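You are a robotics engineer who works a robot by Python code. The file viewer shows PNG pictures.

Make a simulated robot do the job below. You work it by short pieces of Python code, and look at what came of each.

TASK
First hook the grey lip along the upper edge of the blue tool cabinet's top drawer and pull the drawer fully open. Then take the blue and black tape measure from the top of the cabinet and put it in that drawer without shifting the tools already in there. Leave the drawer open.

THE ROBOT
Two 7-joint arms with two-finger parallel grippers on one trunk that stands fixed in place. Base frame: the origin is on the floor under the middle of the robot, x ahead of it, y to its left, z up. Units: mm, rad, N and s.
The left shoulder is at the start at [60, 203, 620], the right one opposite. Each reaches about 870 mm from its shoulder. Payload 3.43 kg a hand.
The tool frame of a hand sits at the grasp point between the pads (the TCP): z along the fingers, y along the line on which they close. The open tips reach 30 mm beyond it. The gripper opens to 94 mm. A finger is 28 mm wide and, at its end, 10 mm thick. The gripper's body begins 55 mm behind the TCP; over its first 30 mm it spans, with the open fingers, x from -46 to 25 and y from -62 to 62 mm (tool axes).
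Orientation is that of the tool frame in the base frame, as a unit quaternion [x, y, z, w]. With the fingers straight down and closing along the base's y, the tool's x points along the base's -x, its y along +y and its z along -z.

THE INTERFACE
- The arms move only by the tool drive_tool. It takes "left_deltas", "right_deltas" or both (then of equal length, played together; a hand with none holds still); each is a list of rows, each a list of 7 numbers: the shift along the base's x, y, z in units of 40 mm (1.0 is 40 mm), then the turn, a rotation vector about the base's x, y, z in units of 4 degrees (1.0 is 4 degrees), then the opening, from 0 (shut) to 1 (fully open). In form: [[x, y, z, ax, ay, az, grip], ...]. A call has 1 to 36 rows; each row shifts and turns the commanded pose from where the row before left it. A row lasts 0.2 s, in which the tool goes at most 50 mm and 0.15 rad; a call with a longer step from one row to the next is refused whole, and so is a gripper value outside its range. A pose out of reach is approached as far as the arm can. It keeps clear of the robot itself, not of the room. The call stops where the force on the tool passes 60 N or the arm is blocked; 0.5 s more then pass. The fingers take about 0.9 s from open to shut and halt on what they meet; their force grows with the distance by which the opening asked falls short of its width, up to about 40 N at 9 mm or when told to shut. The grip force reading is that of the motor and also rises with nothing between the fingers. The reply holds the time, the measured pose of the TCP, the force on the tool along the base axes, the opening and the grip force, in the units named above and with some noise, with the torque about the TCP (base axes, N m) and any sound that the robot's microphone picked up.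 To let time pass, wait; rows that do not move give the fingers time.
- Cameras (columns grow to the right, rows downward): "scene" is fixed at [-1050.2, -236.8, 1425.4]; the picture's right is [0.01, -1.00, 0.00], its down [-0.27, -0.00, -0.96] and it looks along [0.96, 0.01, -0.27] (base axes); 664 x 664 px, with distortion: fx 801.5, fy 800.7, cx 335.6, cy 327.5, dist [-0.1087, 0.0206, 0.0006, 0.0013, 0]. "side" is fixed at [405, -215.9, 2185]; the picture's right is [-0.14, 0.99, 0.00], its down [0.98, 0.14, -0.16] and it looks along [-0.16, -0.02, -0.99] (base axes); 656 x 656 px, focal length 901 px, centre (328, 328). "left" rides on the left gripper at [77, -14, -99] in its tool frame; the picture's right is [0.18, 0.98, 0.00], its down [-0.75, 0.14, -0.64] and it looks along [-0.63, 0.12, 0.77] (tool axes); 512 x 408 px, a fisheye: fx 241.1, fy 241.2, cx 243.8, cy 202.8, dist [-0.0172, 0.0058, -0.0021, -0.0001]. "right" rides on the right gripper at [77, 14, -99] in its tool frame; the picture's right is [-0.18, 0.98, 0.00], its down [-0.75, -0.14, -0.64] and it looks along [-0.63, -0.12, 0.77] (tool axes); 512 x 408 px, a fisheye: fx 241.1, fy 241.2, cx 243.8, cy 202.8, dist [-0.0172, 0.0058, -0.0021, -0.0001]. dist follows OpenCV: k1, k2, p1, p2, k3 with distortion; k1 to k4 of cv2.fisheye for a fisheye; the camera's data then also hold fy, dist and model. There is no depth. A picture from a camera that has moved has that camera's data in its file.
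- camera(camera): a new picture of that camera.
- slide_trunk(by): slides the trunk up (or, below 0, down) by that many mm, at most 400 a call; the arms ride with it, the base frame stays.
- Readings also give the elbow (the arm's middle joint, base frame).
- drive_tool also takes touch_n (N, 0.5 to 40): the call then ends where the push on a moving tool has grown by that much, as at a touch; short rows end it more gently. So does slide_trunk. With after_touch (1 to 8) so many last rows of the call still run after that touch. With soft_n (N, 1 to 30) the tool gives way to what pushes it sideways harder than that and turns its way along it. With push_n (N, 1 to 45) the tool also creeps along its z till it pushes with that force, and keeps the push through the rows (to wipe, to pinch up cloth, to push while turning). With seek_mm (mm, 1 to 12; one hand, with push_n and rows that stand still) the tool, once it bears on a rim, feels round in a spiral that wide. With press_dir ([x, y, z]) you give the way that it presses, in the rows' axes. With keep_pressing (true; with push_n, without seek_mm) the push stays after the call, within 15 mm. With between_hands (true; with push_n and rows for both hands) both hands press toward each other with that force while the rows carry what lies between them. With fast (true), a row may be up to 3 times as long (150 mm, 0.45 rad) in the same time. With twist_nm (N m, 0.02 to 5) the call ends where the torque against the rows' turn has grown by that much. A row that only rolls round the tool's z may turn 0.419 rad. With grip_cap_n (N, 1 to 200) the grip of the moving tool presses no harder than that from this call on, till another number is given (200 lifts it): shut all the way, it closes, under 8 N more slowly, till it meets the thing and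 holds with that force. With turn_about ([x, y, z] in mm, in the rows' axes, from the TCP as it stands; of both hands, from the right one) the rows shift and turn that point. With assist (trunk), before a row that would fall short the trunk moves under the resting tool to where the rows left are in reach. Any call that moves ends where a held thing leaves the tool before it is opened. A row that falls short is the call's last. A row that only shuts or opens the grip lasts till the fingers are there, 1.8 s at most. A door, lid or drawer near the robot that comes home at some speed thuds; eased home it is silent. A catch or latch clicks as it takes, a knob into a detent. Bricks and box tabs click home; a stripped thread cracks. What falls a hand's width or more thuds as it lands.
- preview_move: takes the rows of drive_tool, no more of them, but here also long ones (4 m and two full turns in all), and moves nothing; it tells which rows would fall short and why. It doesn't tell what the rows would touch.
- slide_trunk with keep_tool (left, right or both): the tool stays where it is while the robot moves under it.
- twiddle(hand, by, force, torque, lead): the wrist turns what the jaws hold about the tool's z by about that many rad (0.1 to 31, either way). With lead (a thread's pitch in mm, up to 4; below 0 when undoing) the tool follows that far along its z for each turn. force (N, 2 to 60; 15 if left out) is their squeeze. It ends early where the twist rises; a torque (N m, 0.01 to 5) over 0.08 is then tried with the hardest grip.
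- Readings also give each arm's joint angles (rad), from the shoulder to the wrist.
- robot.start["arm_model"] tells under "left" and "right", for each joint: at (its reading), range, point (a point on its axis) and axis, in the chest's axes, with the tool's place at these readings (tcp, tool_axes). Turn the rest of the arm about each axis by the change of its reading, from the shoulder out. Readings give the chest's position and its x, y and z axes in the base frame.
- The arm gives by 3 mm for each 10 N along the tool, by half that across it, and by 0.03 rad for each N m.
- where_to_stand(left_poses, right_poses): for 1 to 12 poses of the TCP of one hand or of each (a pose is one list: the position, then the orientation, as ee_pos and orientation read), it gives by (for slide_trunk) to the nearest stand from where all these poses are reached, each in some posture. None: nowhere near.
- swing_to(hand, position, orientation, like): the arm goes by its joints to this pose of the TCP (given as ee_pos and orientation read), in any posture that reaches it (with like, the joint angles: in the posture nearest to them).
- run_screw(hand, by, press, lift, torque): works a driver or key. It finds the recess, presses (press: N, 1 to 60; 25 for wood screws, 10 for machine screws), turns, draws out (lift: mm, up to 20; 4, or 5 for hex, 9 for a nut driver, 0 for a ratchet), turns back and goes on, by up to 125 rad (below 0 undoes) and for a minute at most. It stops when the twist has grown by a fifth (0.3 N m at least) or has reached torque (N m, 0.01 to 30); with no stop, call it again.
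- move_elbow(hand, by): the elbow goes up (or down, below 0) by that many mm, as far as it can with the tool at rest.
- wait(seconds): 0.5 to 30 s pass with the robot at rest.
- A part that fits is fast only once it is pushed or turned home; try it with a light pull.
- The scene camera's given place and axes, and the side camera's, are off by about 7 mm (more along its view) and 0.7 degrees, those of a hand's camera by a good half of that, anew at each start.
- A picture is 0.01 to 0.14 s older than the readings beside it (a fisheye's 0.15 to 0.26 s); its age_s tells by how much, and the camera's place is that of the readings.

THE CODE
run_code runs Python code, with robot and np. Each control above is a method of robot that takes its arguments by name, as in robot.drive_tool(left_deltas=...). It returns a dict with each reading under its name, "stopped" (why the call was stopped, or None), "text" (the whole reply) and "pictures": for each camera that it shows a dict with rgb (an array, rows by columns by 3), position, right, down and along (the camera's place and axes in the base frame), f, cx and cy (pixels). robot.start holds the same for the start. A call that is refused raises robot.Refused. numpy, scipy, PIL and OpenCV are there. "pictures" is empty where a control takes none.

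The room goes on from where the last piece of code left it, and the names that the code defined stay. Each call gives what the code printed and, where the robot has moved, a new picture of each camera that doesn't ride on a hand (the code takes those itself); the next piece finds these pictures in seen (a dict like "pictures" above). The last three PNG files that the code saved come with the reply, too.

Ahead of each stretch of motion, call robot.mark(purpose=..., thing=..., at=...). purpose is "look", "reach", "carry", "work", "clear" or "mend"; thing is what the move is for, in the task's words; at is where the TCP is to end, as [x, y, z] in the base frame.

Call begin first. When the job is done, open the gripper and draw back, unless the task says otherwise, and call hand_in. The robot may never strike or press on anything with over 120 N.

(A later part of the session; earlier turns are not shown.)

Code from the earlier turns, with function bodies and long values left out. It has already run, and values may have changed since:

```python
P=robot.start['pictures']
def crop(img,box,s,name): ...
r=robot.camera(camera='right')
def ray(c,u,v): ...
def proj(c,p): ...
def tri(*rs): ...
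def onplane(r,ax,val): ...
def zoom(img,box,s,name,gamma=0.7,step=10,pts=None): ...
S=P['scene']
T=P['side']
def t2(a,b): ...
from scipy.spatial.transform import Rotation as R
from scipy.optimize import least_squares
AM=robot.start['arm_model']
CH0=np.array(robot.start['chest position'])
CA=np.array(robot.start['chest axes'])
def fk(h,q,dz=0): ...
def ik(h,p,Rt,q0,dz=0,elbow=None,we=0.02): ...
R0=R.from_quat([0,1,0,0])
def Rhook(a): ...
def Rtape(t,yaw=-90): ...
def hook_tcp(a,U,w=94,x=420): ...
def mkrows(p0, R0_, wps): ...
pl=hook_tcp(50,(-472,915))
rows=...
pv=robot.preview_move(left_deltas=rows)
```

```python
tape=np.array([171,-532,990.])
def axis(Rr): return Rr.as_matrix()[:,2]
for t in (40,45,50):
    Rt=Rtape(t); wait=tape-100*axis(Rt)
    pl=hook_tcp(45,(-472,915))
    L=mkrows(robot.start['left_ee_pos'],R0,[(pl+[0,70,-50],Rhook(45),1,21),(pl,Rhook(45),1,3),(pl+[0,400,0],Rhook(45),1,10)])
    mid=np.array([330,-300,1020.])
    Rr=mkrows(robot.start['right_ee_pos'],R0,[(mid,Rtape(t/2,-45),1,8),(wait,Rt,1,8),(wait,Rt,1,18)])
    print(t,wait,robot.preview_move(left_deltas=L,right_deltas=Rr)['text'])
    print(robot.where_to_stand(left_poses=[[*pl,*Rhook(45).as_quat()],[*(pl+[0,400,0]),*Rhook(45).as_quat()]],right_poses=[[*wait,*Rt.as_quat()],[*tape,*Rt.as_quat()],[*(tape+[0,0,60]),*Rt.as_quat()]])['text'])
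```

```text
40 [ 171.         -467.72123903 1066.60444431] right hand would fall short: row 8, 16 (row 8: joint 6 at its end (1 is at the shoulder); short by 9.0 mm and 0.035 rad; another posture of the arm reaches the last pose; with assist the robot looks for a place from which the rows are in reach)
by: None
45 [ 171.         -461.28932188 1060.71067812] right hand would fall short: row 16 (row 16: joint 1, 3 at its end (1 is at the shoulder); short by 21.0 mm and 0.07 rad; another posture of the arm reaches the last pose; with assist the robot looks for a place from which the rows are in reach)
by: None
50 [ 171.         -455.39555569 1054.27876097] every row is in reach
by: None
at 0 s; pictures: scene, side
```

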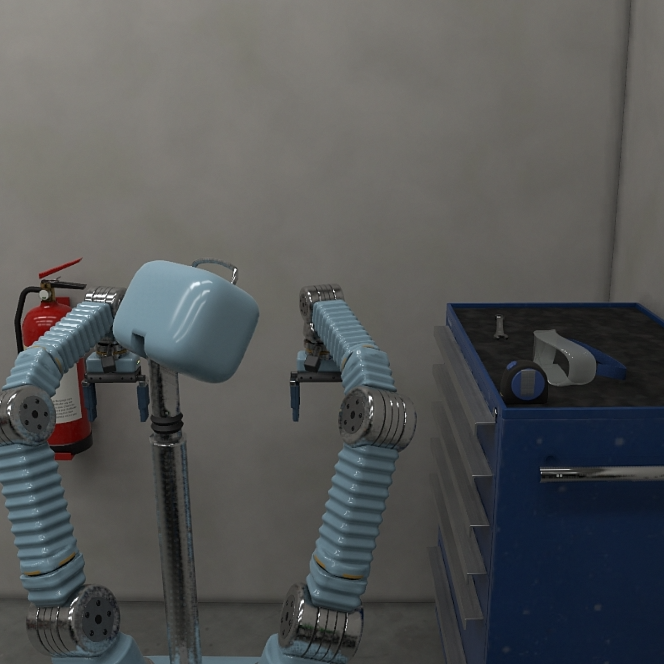

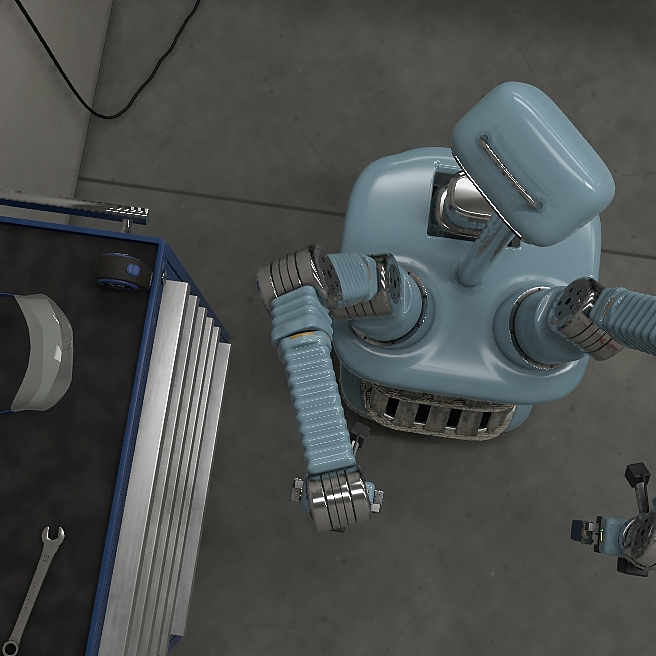

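```python
robot.mark(purpose="reach",thing="grey lip of the top drawer",at=[420,-350,877])
st=robot.slide_trunk(by=70)
print(st['text'])
def pose(st,h): return np.array(st[h+'_ee_pos']),R.from_quat(st[h+'_orientation'])
for t in (35,40,45):
    Rt=Rtape(t); wait=tape-100*axis(Rt)
    pl=hook_tcp(45,(-472,915))
    L=mkrows(*pose(st,'left'),[(pl+[0,70,-50],Rhook(45),1,21),(pl,Rhook(45),1,3),(pl+[0,400,0],Rhook(45),1,10)])
    mid=np.array([320,-320,1030.])
    Rr=mkrows(*pose(st,'right'),[(mid,Rtape(t/2,-45),1,8),(wait,Rt,1,8),(wait,Rt,1,14),(tape,Rt,1,4)])
    print(t,wait,robot.preview_move(left_deltas=L,right_deltas=Rr)['text'])
```

```text
time: 1.5
left_ee_pos: [425.2, 203.0, 926.4]
left_orientation: [0.0, 1.0, 0.0, 0.0]
left_force: [0.0, 0.1, -0.3]
left_ft_torque: [0.01, 0.0, 0.03]
left_width: 94.3
left_grasp_force: 0.0
left_joint angles: [-0.386, 0.145, 0.012, 1.281, -0.337, 1.841, 0.328]
left_elbow: [139.1, 288.3, 1012.4]
right_ee_pos: [424.5, -201.5, 927.0]
right_orientation: [0.001, 1.0, 0.0, 0.0]
right_force: [0.1, 0.0, -0.4]
right_ft_torque: [-0.03, 0.01, 0.01]
right_width: 93.9
right_grasp_force: 0.1
right_joint angles: [-0.159, 0.148, 0.286, 1.281, -0.372, 1.855, 0.367]
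right_elbow: [143.6, -295.3, 1010.3]
trunk travel left (down, up): [-245.0, 5.0]
chest position: [1.0, 0.1, 688.7]
chest axes: [[1.0, 0.0, -0.002], [0.0, 1.0, 0.0], [0.002, 0.0, 1.0]]
35 [ 171.         -474.64235636 1071.91520443] every row is in reach
40 [ 171.         -467.72123903 1066.60444431] every row is in reach
45 [ 171.         -461.28932188 1060.71067812] every row is in reach
at 1 s; pictures: scene, side
```

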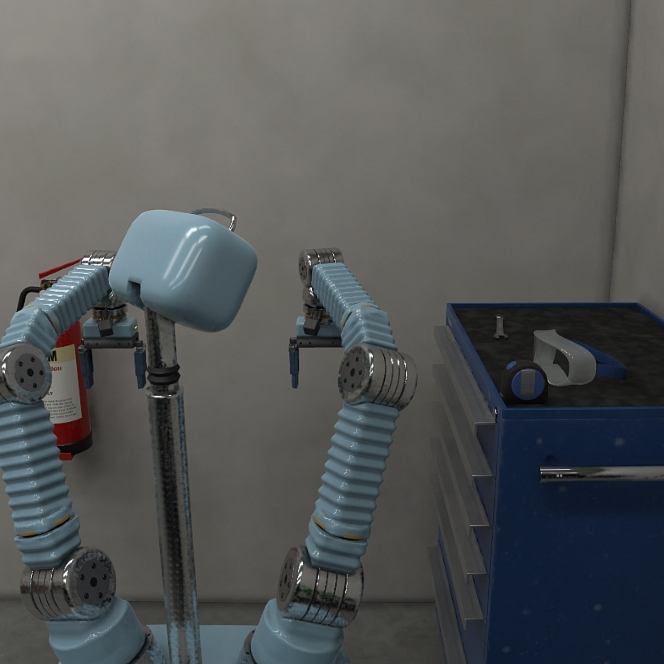

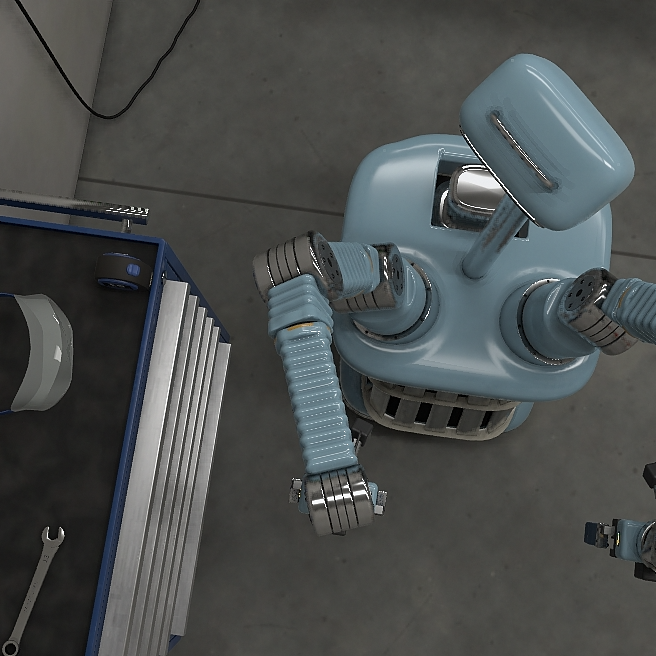

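```python
from scipy.interpolate import CubicSpline, PchipInterpolator
from scipy.spatial.transform import RotationSpline, Slerp
def ease(n,r=0.2):
    t=(np.arange(n)+.5)/n; v=np.minimum(1,np.minimum(t,1-t)/r+0.15); s=np.concatenate([[0],np.cumsum(v)]); return s/s[-1]
def path(ps,Rs,n,g,ts=None,r=0.2):
    ps=np.array(ps,float)
    if ts is None:
        d=np.linalg.norm(np.diff(ps,axis=0),axis=1)+1e-3; ts=np.concatenate([[0],np.cumsum(d)]);ts/=ts[-1]
    s=ease(n,r)
    Pp=PchipInterpolator(ts,ps)(s) if len(ps)>2 else ps[0]+np.outer(s,ps[1]-ps[0])
    Q=Slerp(ts,R.concatenate(Rs))(np.clip(s,0,1))
    gs=np.full(n,g) if np.isscalar(g) else np.linspace(g[0],g[1],n+1)[1:]
    return [[*map(float,(Pp[i+1]-Pp[i])/40),*map(float,np.degrees((Q[i+1]*Q[i].inv()).as_rotvec())/4),float(gs[i])] for i in range(n)]
def hold(n,g): return [[0,0,0,0,0,0,float(g)]]*n
Rt=Rtape(40); wait=tape-100*axis(Rt)
pl=hook_tcp(45,(-472,915)); pre=pl+[0,55,-60]
pL,RL=pose(st,'left');pR,RR=pose(st,'right')
L=path([pL,pre],[RL,Rhook(45)],23,1)
Rr=path([pR,[320,-320,1025],wait],[RR,Rtape(20,-45),Rt],16,1)+hold(7,1)
print(np.abs(np.array(L)).max(0),np.abs(np.array(Rr)).max(0))
pv=robot.preview_move(left_deltas=L,right_deltas=Rr)['text'];print(pv)
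if 'every row' in pv:
    robot.mark(purpose="reach",thing="grey lip of the top drawer",at=[float(v) for v in pre])
    st=robot.drive_tool(left_deltas=L,right_deltas=Rr);print(st['text'])
    cl=robot.camera(camera='left')['pictures']['left'];cr=robot.camera(camera='right')['pictures']['right']
    zoom(cl['rgb'],(0,0,512,408),2,'a.png',0.8,step=40);zoom(cr['rgb'],(0,0,512,408),2,'b.png',0.7,step=40)
```

```text
[0.00660627 0.71849944 0.07543754 1.71509059 0.         0.         1.        ] [0.52749036 0.51079092 0.43372239 0.64602573 0.74284279 1.74153672 1.        ]
every row is in reach
time: 7.0
left_ee_pos: [416.8, -360.9, 869.0]
left_orientation: [0.0, -0.384, 0.923, 0.001]
left_force: [-0.2, 0.2, -0.6]
left_ft_torque: [-0.02, 0.01, 0.0]
left_width: 94.3
left_grasp_force: 0.1
left_joint angles: [-0.518, 1.18, 0.536, 1.408, 2.162, 1.262, -1.4]
left_elbow: [336.0, 68.4, 846.9]
right_ee_pos: [168.7, -467.9, 1069.7]
right_orientation: [0.664, 0.665, -0.241, 0.242]
right_force: [0.1, 0.9, 0.9]
right_ft_torque: [0.0, 0.01, -0.02]
right_width: 93.9
right_grasp_force: 0.1
right_joint angles: [0.56, -0.508, 0.325, 1.335, -0.874, 1.805, 0.883]
right_elbow: [-49.8, -230.4, 1014.2]
left joints allow a turn about the tool's z of: [2.094, -4.538]
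right joints allow a turn about the tool's z of: [3.142, -4.014]
trunk travel left (down, up): [-245.0, 5.0]
chest position: [1.2, -2.1, 688.7]
chest axes: [[1.0, 0.0, -0.0014], [0.0001, 1.0, 0.0016], [0.0014, -0.0016, 1.0]]
at 7 s; pictures: scene, side, a.png, b.png
```

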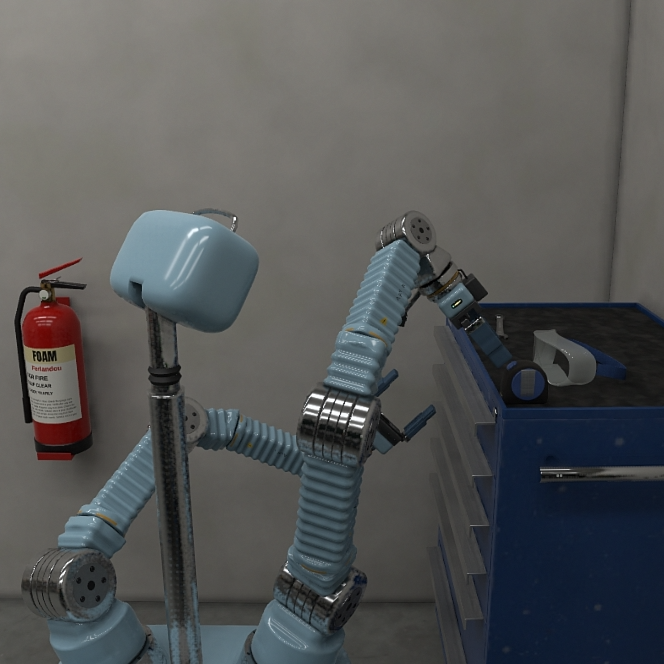

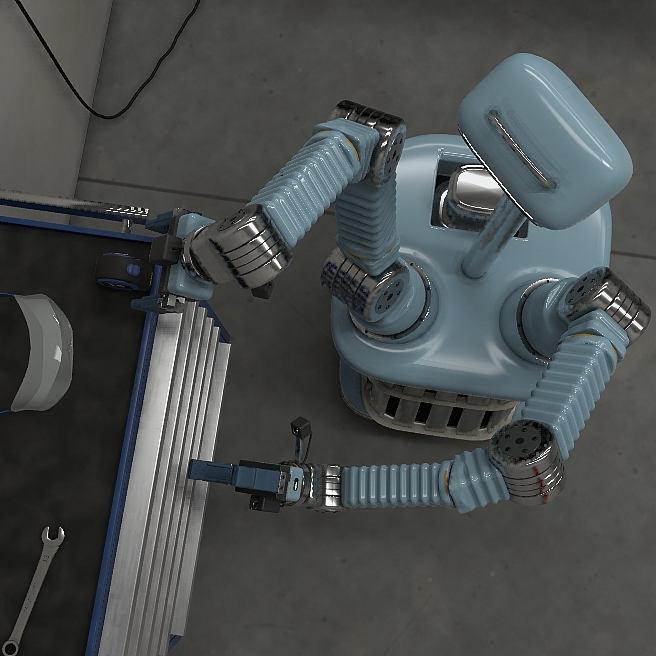

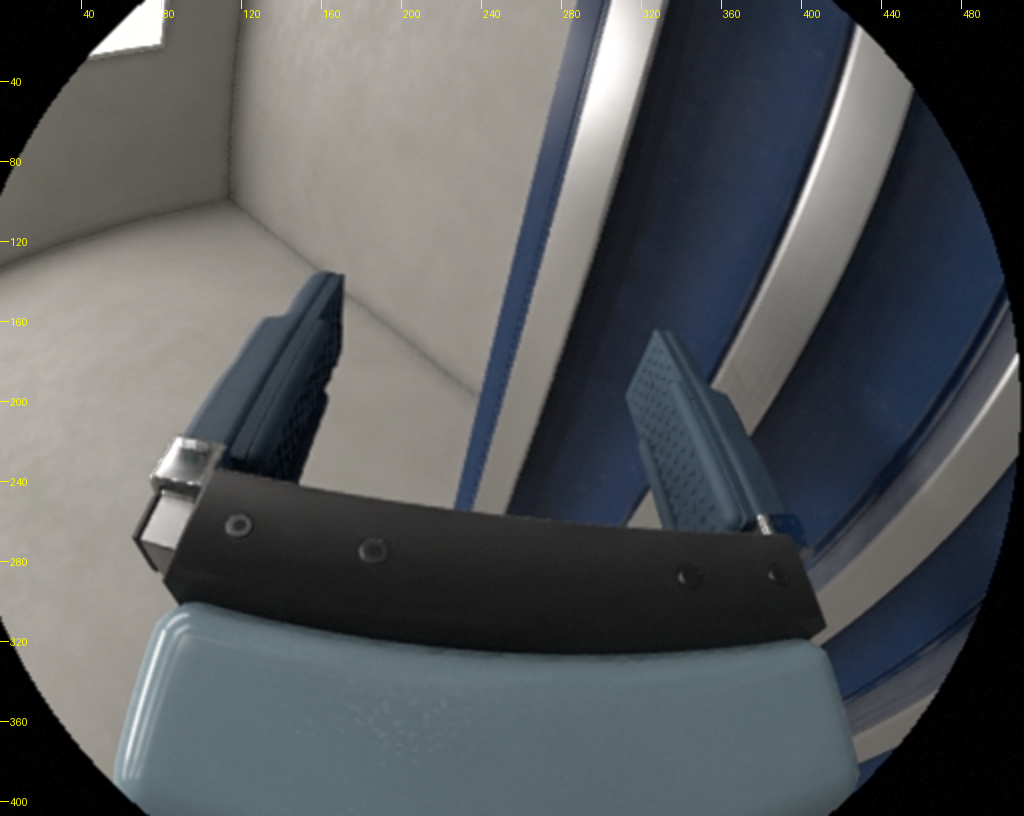

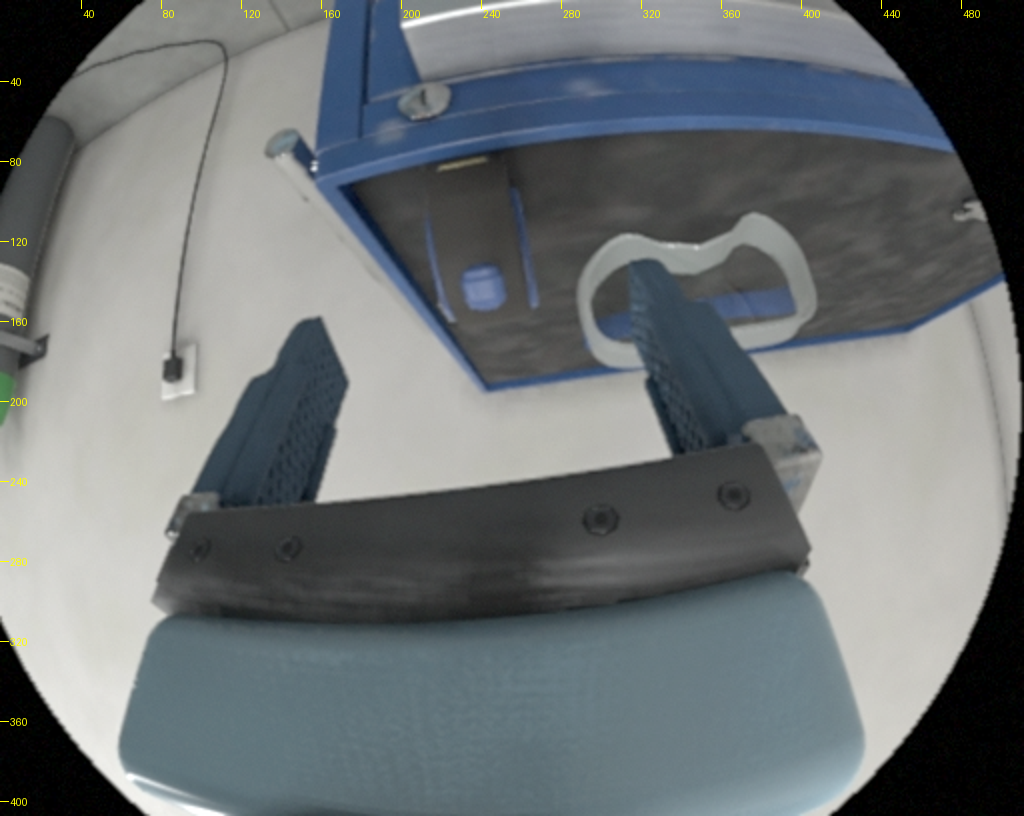

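```python
def tp(st,h,v):
    p,Rr=pose(st,h);return p+Rr.apply(v)
sc=seen['scene'];sd=seen['side']
tips=[tp(st,'left',[x,y,30]) for x in(-14,14) for y in (47,57,-47,-57)]
print(np.round(tips,1))
print([proj(sc,t).round(1) for t in tips])
zoom(sc['rgb'],(370,360,490,460),8,'a.png',0.55,pts=[proj(sc,t) for t in tips]+[proj(sc,[403,-452,z]) for z in (922,901)])
zoom(cl['rgb'],(220,0,440,270),4,'b.png',0.6,step=20,pts=[proj(cl,t) for t in tips]+[proj(cl,[x,-452,z]) for z in (922,901,827,806) for x in range(300,500,30)])
zoom(sd['rgb'],(110,410,330,530),4.5,'c.png',0.7,pts=[proj(sd,t) for t in tips])
```

```text
[[ 430.7 -415.3  856.8]
 [ 430.7 -422.4  849.7]
 [ 430.9 -349.1  923.5]
 [ 430.9 -342.   930.6]
 [ 402.7 -415.3  856.8]
 [ 402.7 -422.3  849.7]
 [ 402.9 -349.   923.5]
 [ 402.9 -342.   930.6]]
[array([434.8, 400.4]), array([438.2, 403.8]), array([402. , 368.3]), array([398.4, 364.8]), array([436.3, 405.6]), array([439.8, 409. ]), array([402.9, 373. ]), array([399.3, 369.4])]
at 7 s; pictures: a.png, b.png, c.png
```

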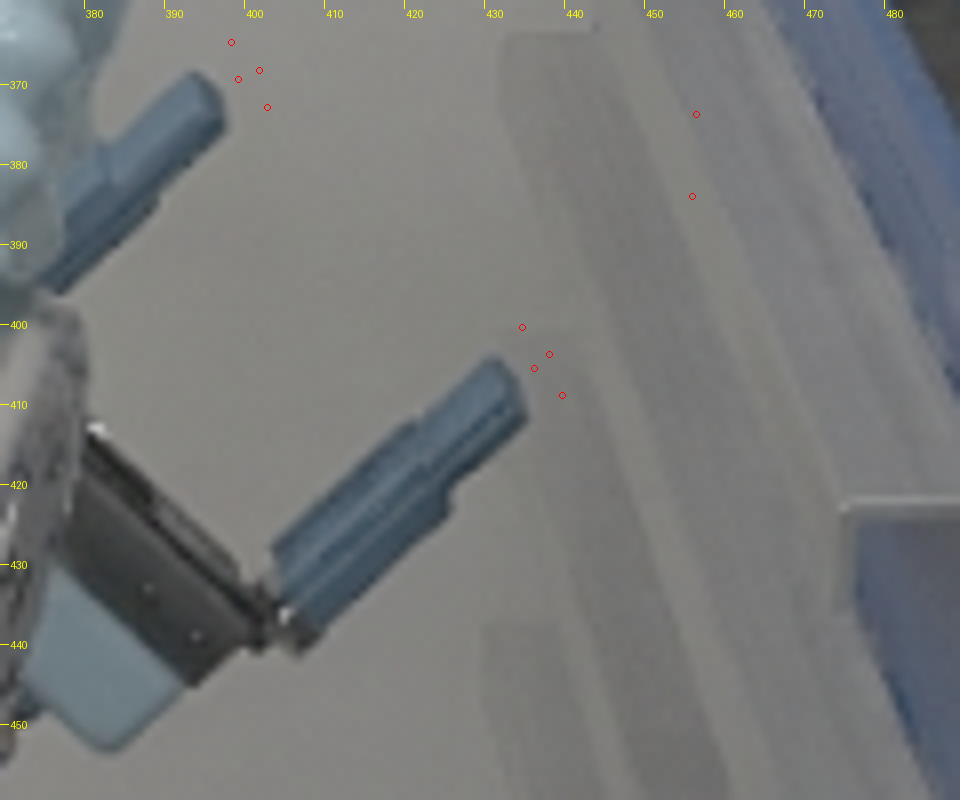

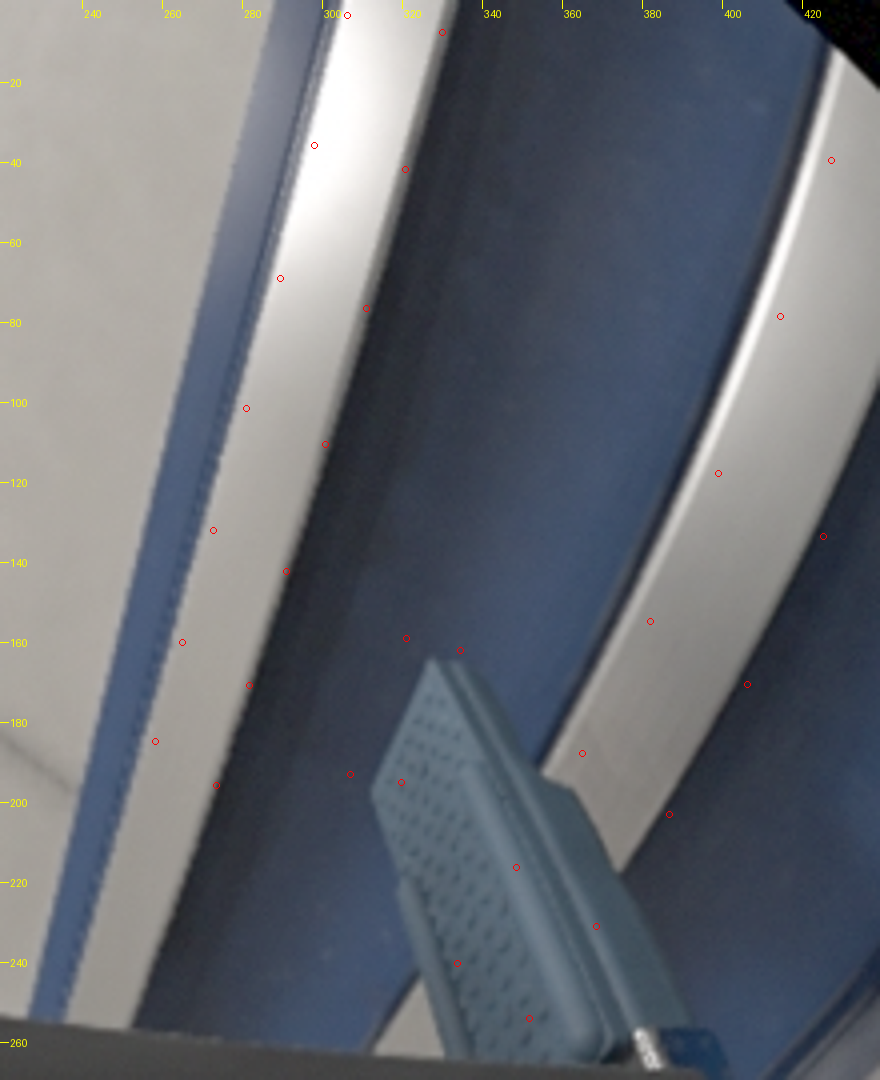

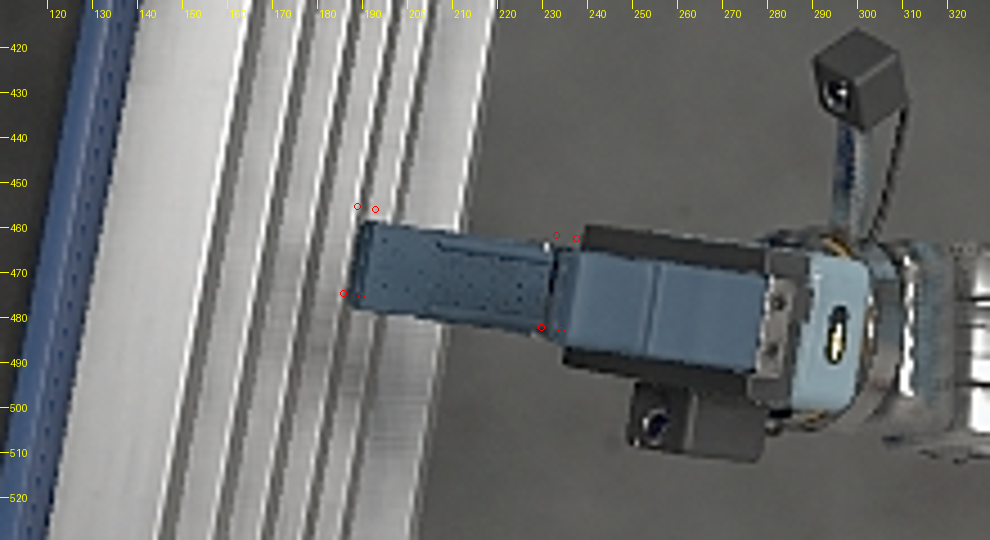

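```python
pL,RL=pose(st,'left')
goal=pL+[0,-57,57]
robot.mark(purpose="reach",thing="grey lip of the top drawer",at=[float(v) for v in goal])
st=robot.drive_tool(left_deltas=path([pL,goal],[RL,RL],8,1,r=0.01),touch_n=6);print(st['text'])
cl=robot.camera(camera='left')['pictures']['left'];sc=robot.camera(camera='scene')['pictures']['scene']
zoom(cl['rgb'],(200,60,440,290),4,'a.png',0.6,step=20)
zoom(sc['rgb'],(390,320,510,440),8,'b.png',0.55)
```

```text
time: 10.7
left_ee_pos: [417.2, -417.7, 927.6]
left_orientation: [-0.001, -0.384, 0.923, 0.001]
left_force: [-0.1, 0.0, 0.6]
left_ft_torque: [0.01, -0.02, -0.01]
left_width: 94.3
left_grasp_force: 0.0
left_joint angles: [-0.658, 1.241, 0.56, 1.1, 2.171, 1.079, -1.286]
left_elbow: [314.1, 26.5, 841.0]
right_ee_pos: [168.9, -467.9, 1069.6]
right_orientation: [0.664, 0.665, -0.241, 0.242]
right_force: [-0.6, -0.5, 0.4]
right_ft_torque: [-0.02, 0.0, 0.01]
right_width: 93.9
right_grasp_force: 0.1
right_joint angles: [0.56, -0.508, 0.325, 1.335, -0.874, 1.805, 0.883]
right_elbow: [-49.8, -230.4, 1014.2]
left joints allow a turn about the tool's z of: [2.094, -4.363]
trunk travel left (down, up): [-245.0, 5.0]
chest position: [1.2, -2.2, 688.7]
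chest axes: [[1.0, 0.0, -0.0014], [0.0, 1.0, 0.0018], [0.0014, -0.0018, 1.0]]
at 11 s; pictures: scene, side, a.png, b.png
```

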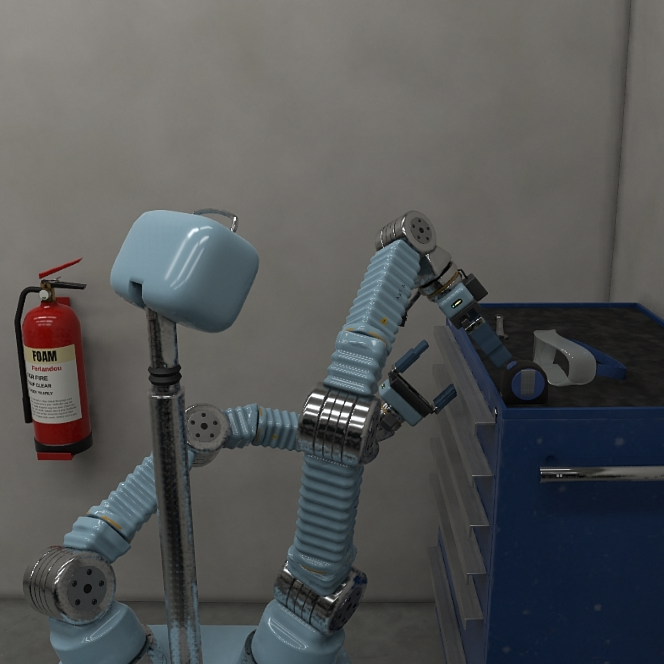

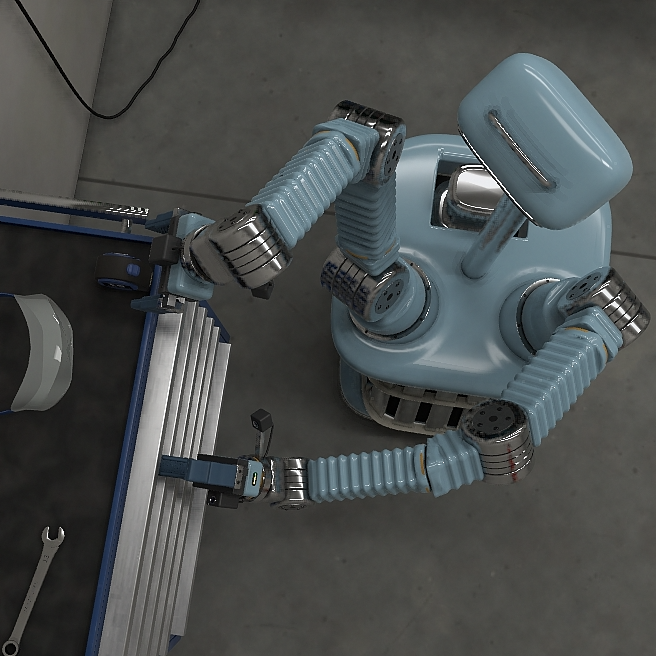

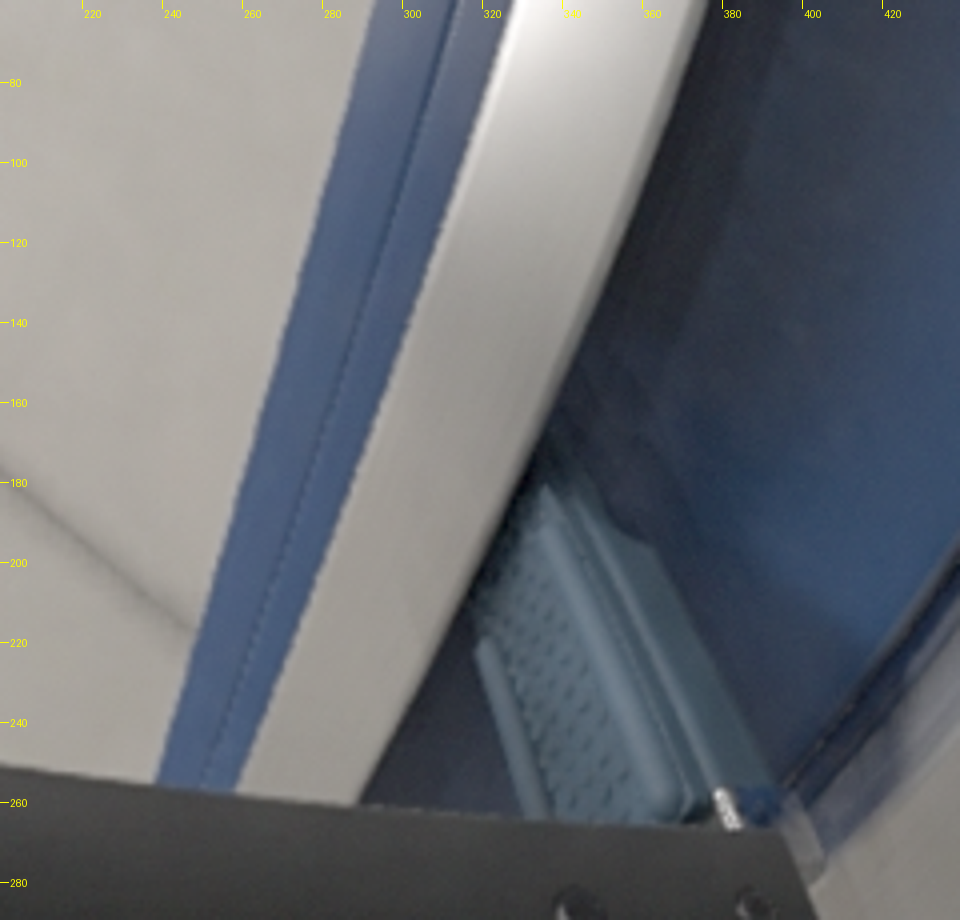

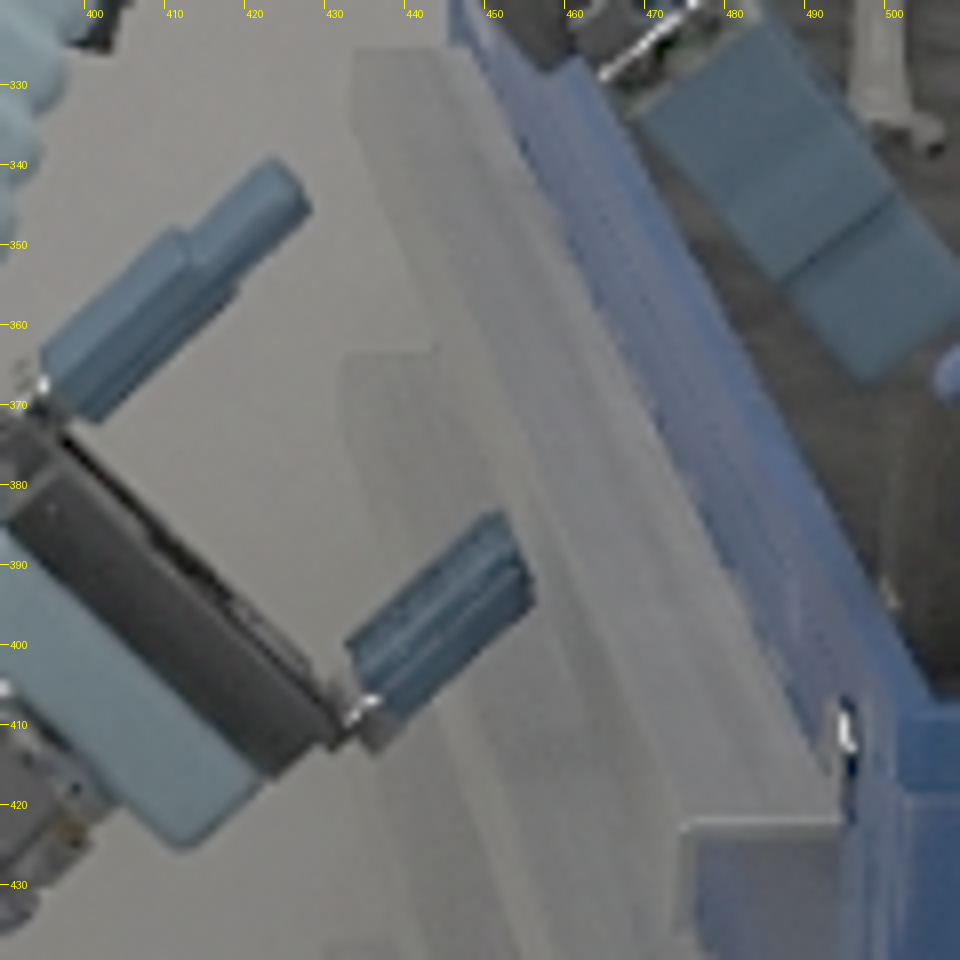

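```python
pL,RL=pose(st,'left');hook0=pL.copy()
robot.mark(purpose="work",thing="top drawer, pulled open by its grey lip",at=[float(v) for v in pL+[0,380,2]])
rows=[[0,2/40,2/40,0,0,0,1]]+[[0,4.8/40,0,0,0,0,1]]*9
st=robot.drive_tool(left_deltas=rows,touch_n=38);print(st['text'])
cl=robot.camera(camera='left')['pictures']['left'];sc=robot.camera(camera='scene')['pictures']['scene']
zoom(cl['rgb'],(200,60,440,290),4,'a.png',0.6,step=20)
zoom(sc['rgb'],(370,320,510,480),6,'b.png',0.55)
```

```text
time: 13.1
left_ee_pos: [418.0, -373.8, 925.8]
left_orientation: [-0.001, -0.388, 0.922, 0.003]
left_force: [-1.8, -3.0, -5.6]
left_ft_torque: [0.16, -0.05, -0.09]
left_width: 94.3
left_grasp_force: 0.1
left_joint angles: [-0.571, 1.119, 0.546, 1.321, 2.197, 1.152, -1.325]
left_elbow: [322.3, 66.9, 870.7]
right_ee_pos: [168.9, -467.5, 1069.6]
right_orientation: [0.664, 0.665, -0.241, 0.242]
right_force: [0.1, 0.5, 0.4]
right_ft_torque: [0.02, -0.02, 0.0]
right_width: 93.9
right_grasp_force: 0.0
right_joint angles: [0.56, -0.51, 0.326, 1.339, -0.873, 1.805, 0.885]
right_elbow: [-51.5, -232.3, 1013.2]
left joints allow a turn about the tool's z of: [2.094, -4.538]
trunk travel left (down, up): [-245.0, 5.0]
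chest position: [1.2, -2.4, 689.1]
chest axes: [[1.0, 0.0, -0.0015], [0.0, 1.0, 0.0021], [0.0015, -0.0021, 1.0]]
at 13 s; pictures: scene, side, a.png, b.png
```

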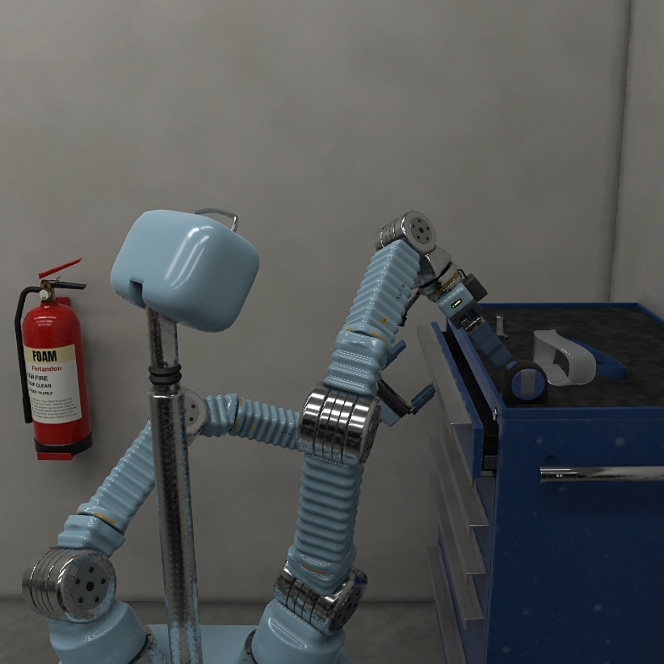

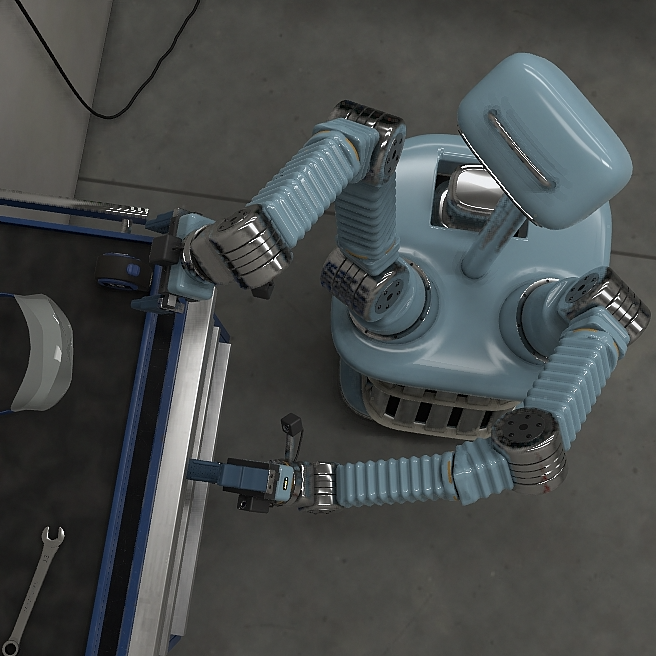

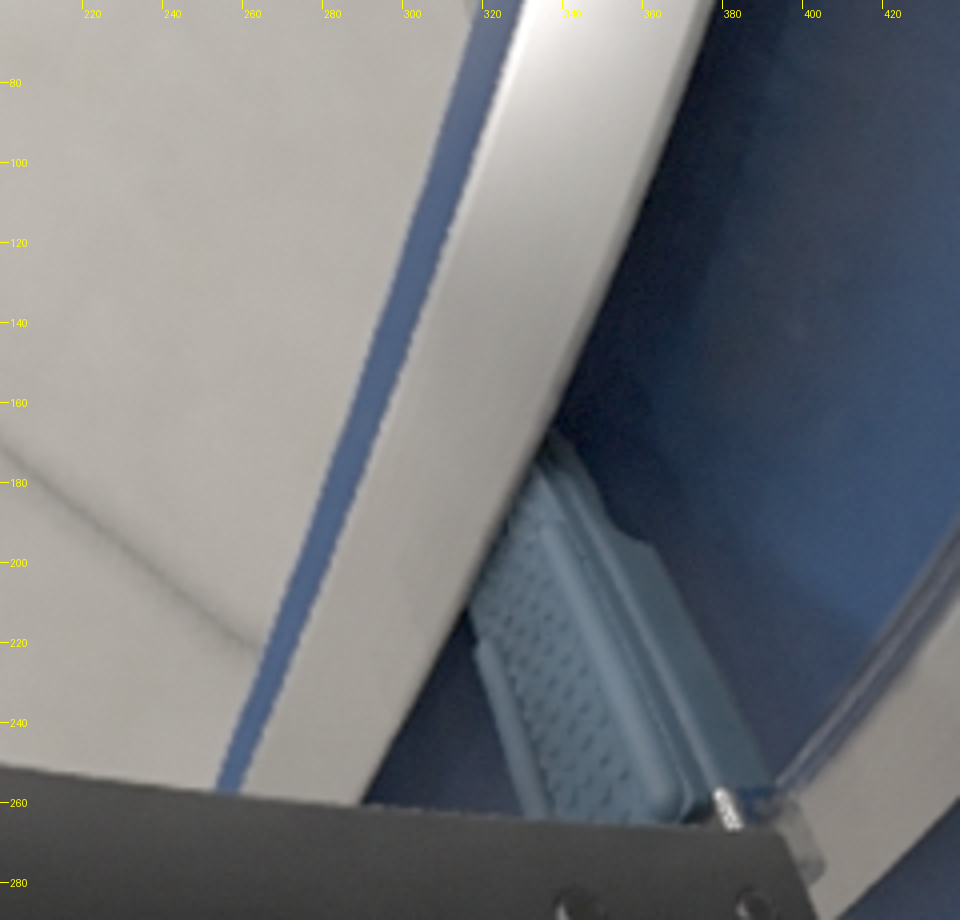

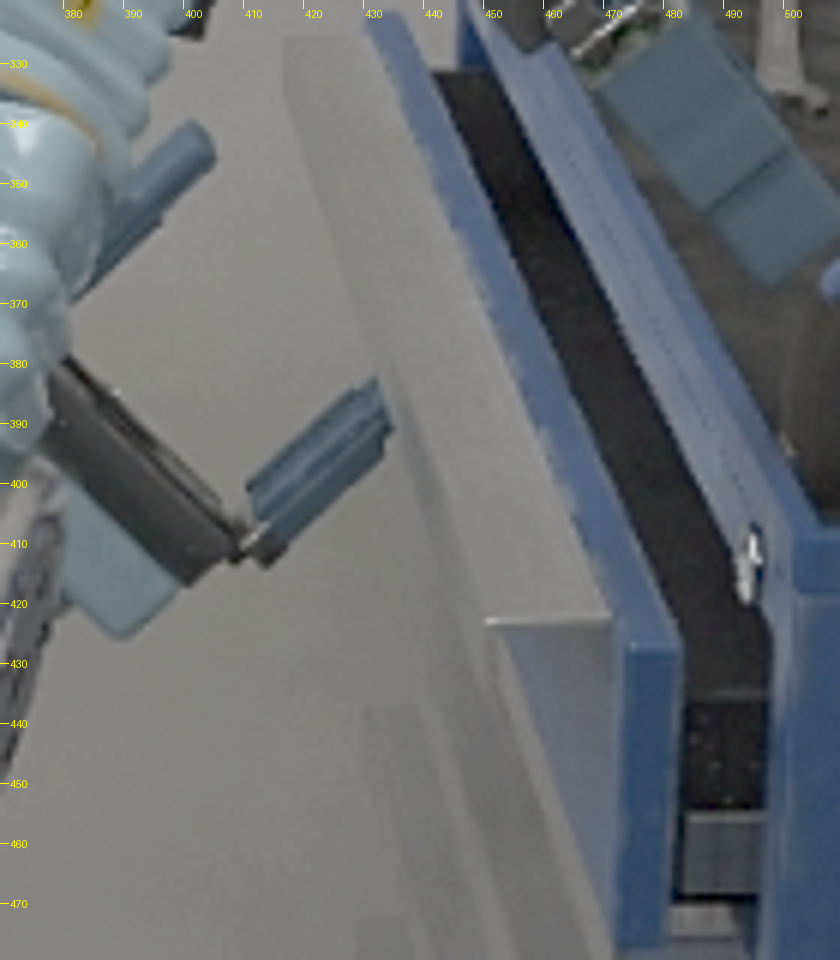

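```python
pL,RL=pose(st,'left')
rows=path([pL,pL+[0,205,1]],[RL,RL],18,1,r=0.2)
print(robot.preview_move(left_deltas=rows+[[0,0.5,0,0,0,0,1]]*10)['text'])
st=robot.drive_tool(left_deltas=rows);print(st['text'])
cl=robot.camera(camera='left')['pictures']['left'];sd=robot.camera(camera='side')['pictures']['side']
zoom(cl['rgb'],(200,60,440,290),3,'a.png',0.6,step=20)
zoom(sd['rgb'],(80,220,420,656),2.4,'b.png',0.6,step=20)
```

```text
every row is in reach
time: 17.2
left_ee_pos: [418.3, -170.0, 926.7]
left_orientation: [-0.001, -0.39, 0.921, 0.0]
left_force: [-1.1, -3.7, -10.4]
left_ft_torque: [0.42, -0.09, 0.0]
left_width: 94.3
left_grasp_force: 0.5
left_joint angles: [-0.164, 0.691, 0.555, 1.946, 2.11, 1.396, -1.272]
left_elbow: [296.1, 231.4, 942.0]
right_ee_pos: [169.2, -467.6, 1069.6]
right_orientation: [0.664, 0.665, -0.242, 0.241]
right_force: [0.4, 0.7, 0.0]
right_ft_torque: [0.02, 0.04, -0.03]
right_width: 93.9
right_grasp_force: 0.0
right_joint angles: [0.56, -0.51, 0.323, 1.339, -0.873, 1.803, 0.883]
right_elbow: [-51.5, -232.3, 1013.2]
left joints allow a turn about the tool's z of: [1.92, -4.538]
trunk travel left (down, up): [-245.0, 5.0]
chest position: [1.5, -2.0, 689.0]
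chest axes: [[1.0, 0.0, -0.0019], [0.0, 1.0, 0.0015], [0.0019, -0.0015, 1.0]]
at 17 s; pictures: scene, side, a.png, b.png
```

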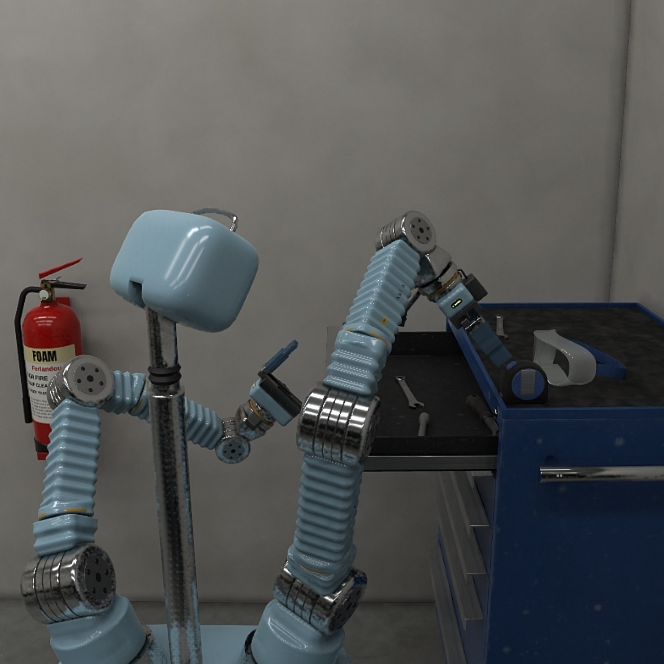

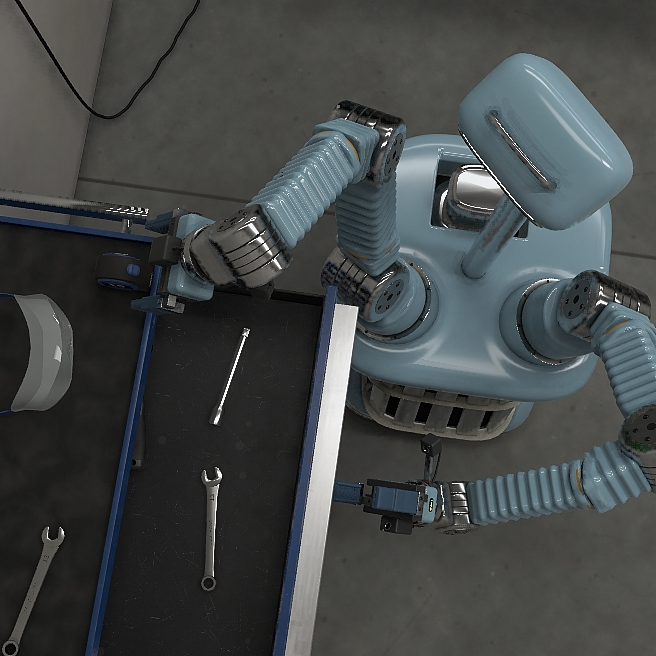

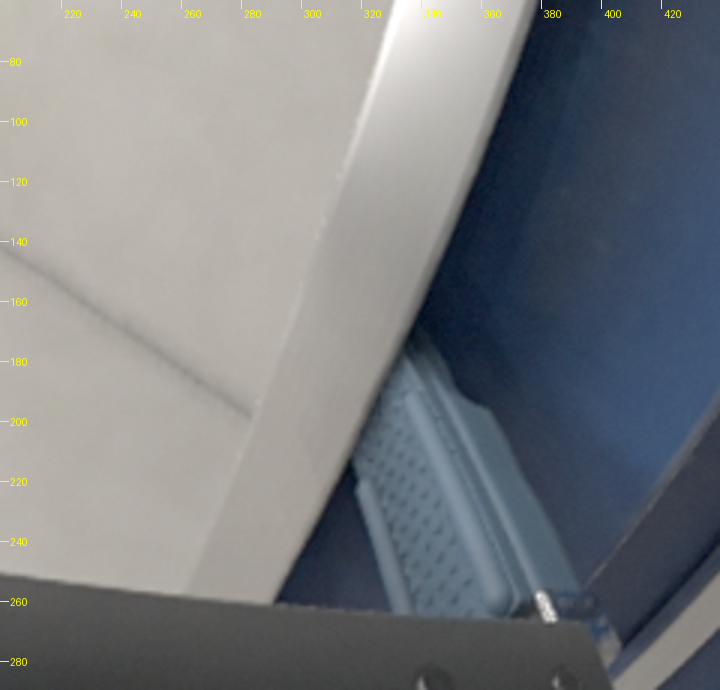

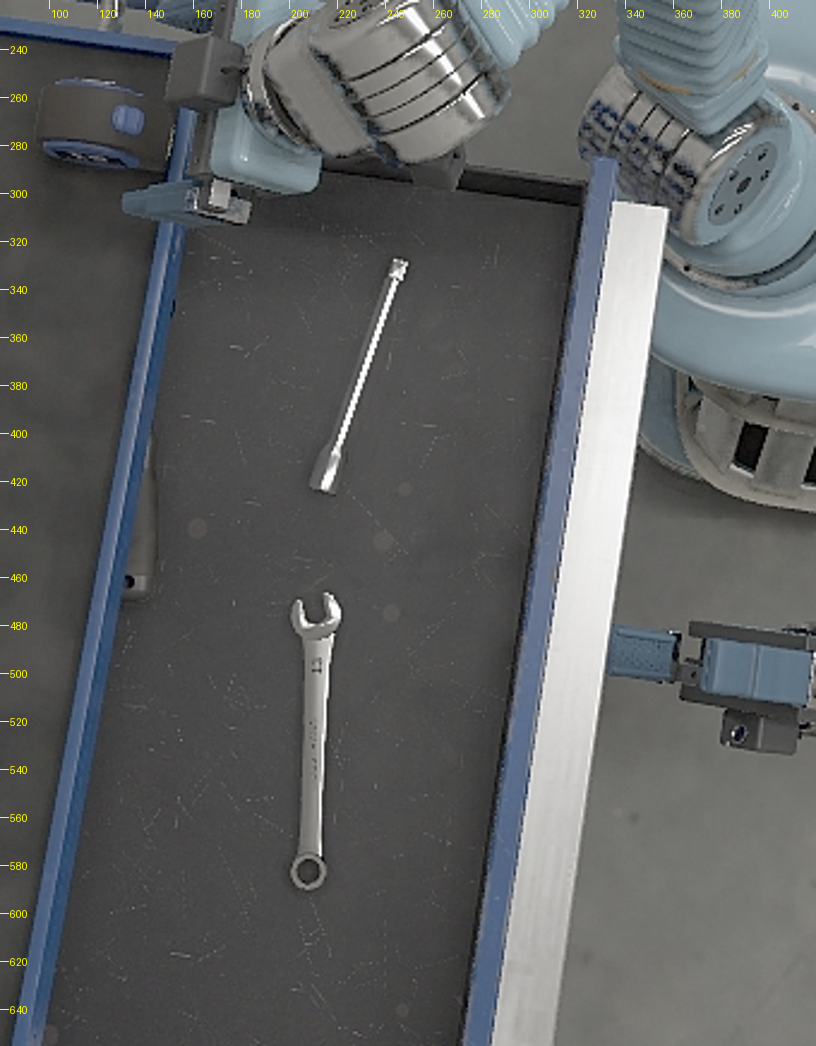

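```python
sd_mid=sd
rows=[[0,5/40,-0.03/40,0,0,0,1]]*36
st=robot.drive_tool(left_deltas=rows,touch_n=14);print(st['text'])
print(pose(st,'left')[0]-hook0)
cl=robot.camera(camera='left')['pictures']['left'];sd=robot.camera(camera='side')['pictures']['side']
zoom(cl['rgb'],(200,60,440,290),3,'a.png',0.6,step=20)
zoom(sd['rgb'],(80,220,500,656),2.3,'b.png',0.6,step=20)
```

```text
time: 23.4
left_ee_pos: [418.6, -39.0, 927.2]
left_orientation: [0.0, -0.388, 0.922, 0.001]
left_force: [3.0, -8.9, -9.6]
left_ft_torque: [0.17, -0.05, 0.07]
left_width: 94.3
left_grasp_force: 0.2
left_joint angles: [0.099, 0.456, 0.506, 2.143, 1.972, 1.573, -1.094]
left_elbow: [241.1, 306.0, 966.3]
right_ee_pos: [168.6, -470.0, 1067.2]
right_orientation: [0.664, 0.665, -0.242, 0.241]
right_force: [-0.9, -0.1, -0.1]
right_ft_torque: [0.05, 0.02, -0.01]
right_width: 93.9
right_grasp_force: 0.1
right_joint angles: [0.56, -0.51, 0.323, 1.339, -0.873, 1.803, 0.883]
right_elbow: [-51.5, -232.3, 1013.2]
left joints allow a turn about the tool's z of: [1.92, -4.189]
trunk travel left (down, up): [-245.0, 5.0]
chest position: [1.6, -1.9, 689.1]
chest axes: [[1.0, 0.0002, -0.0021], [-0.0002, 1.0, 0.0014], [0.0021, -0.0014, 1.0]]
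stopped in row 29 (left hand): the force on the tool changed by as much as was asked; the commanded pose now lies on the row's line, as far along as the tool got
[  1.4 378.7  -0.4]
at 23 s; pictures: scene, side, a.png, b.png
```

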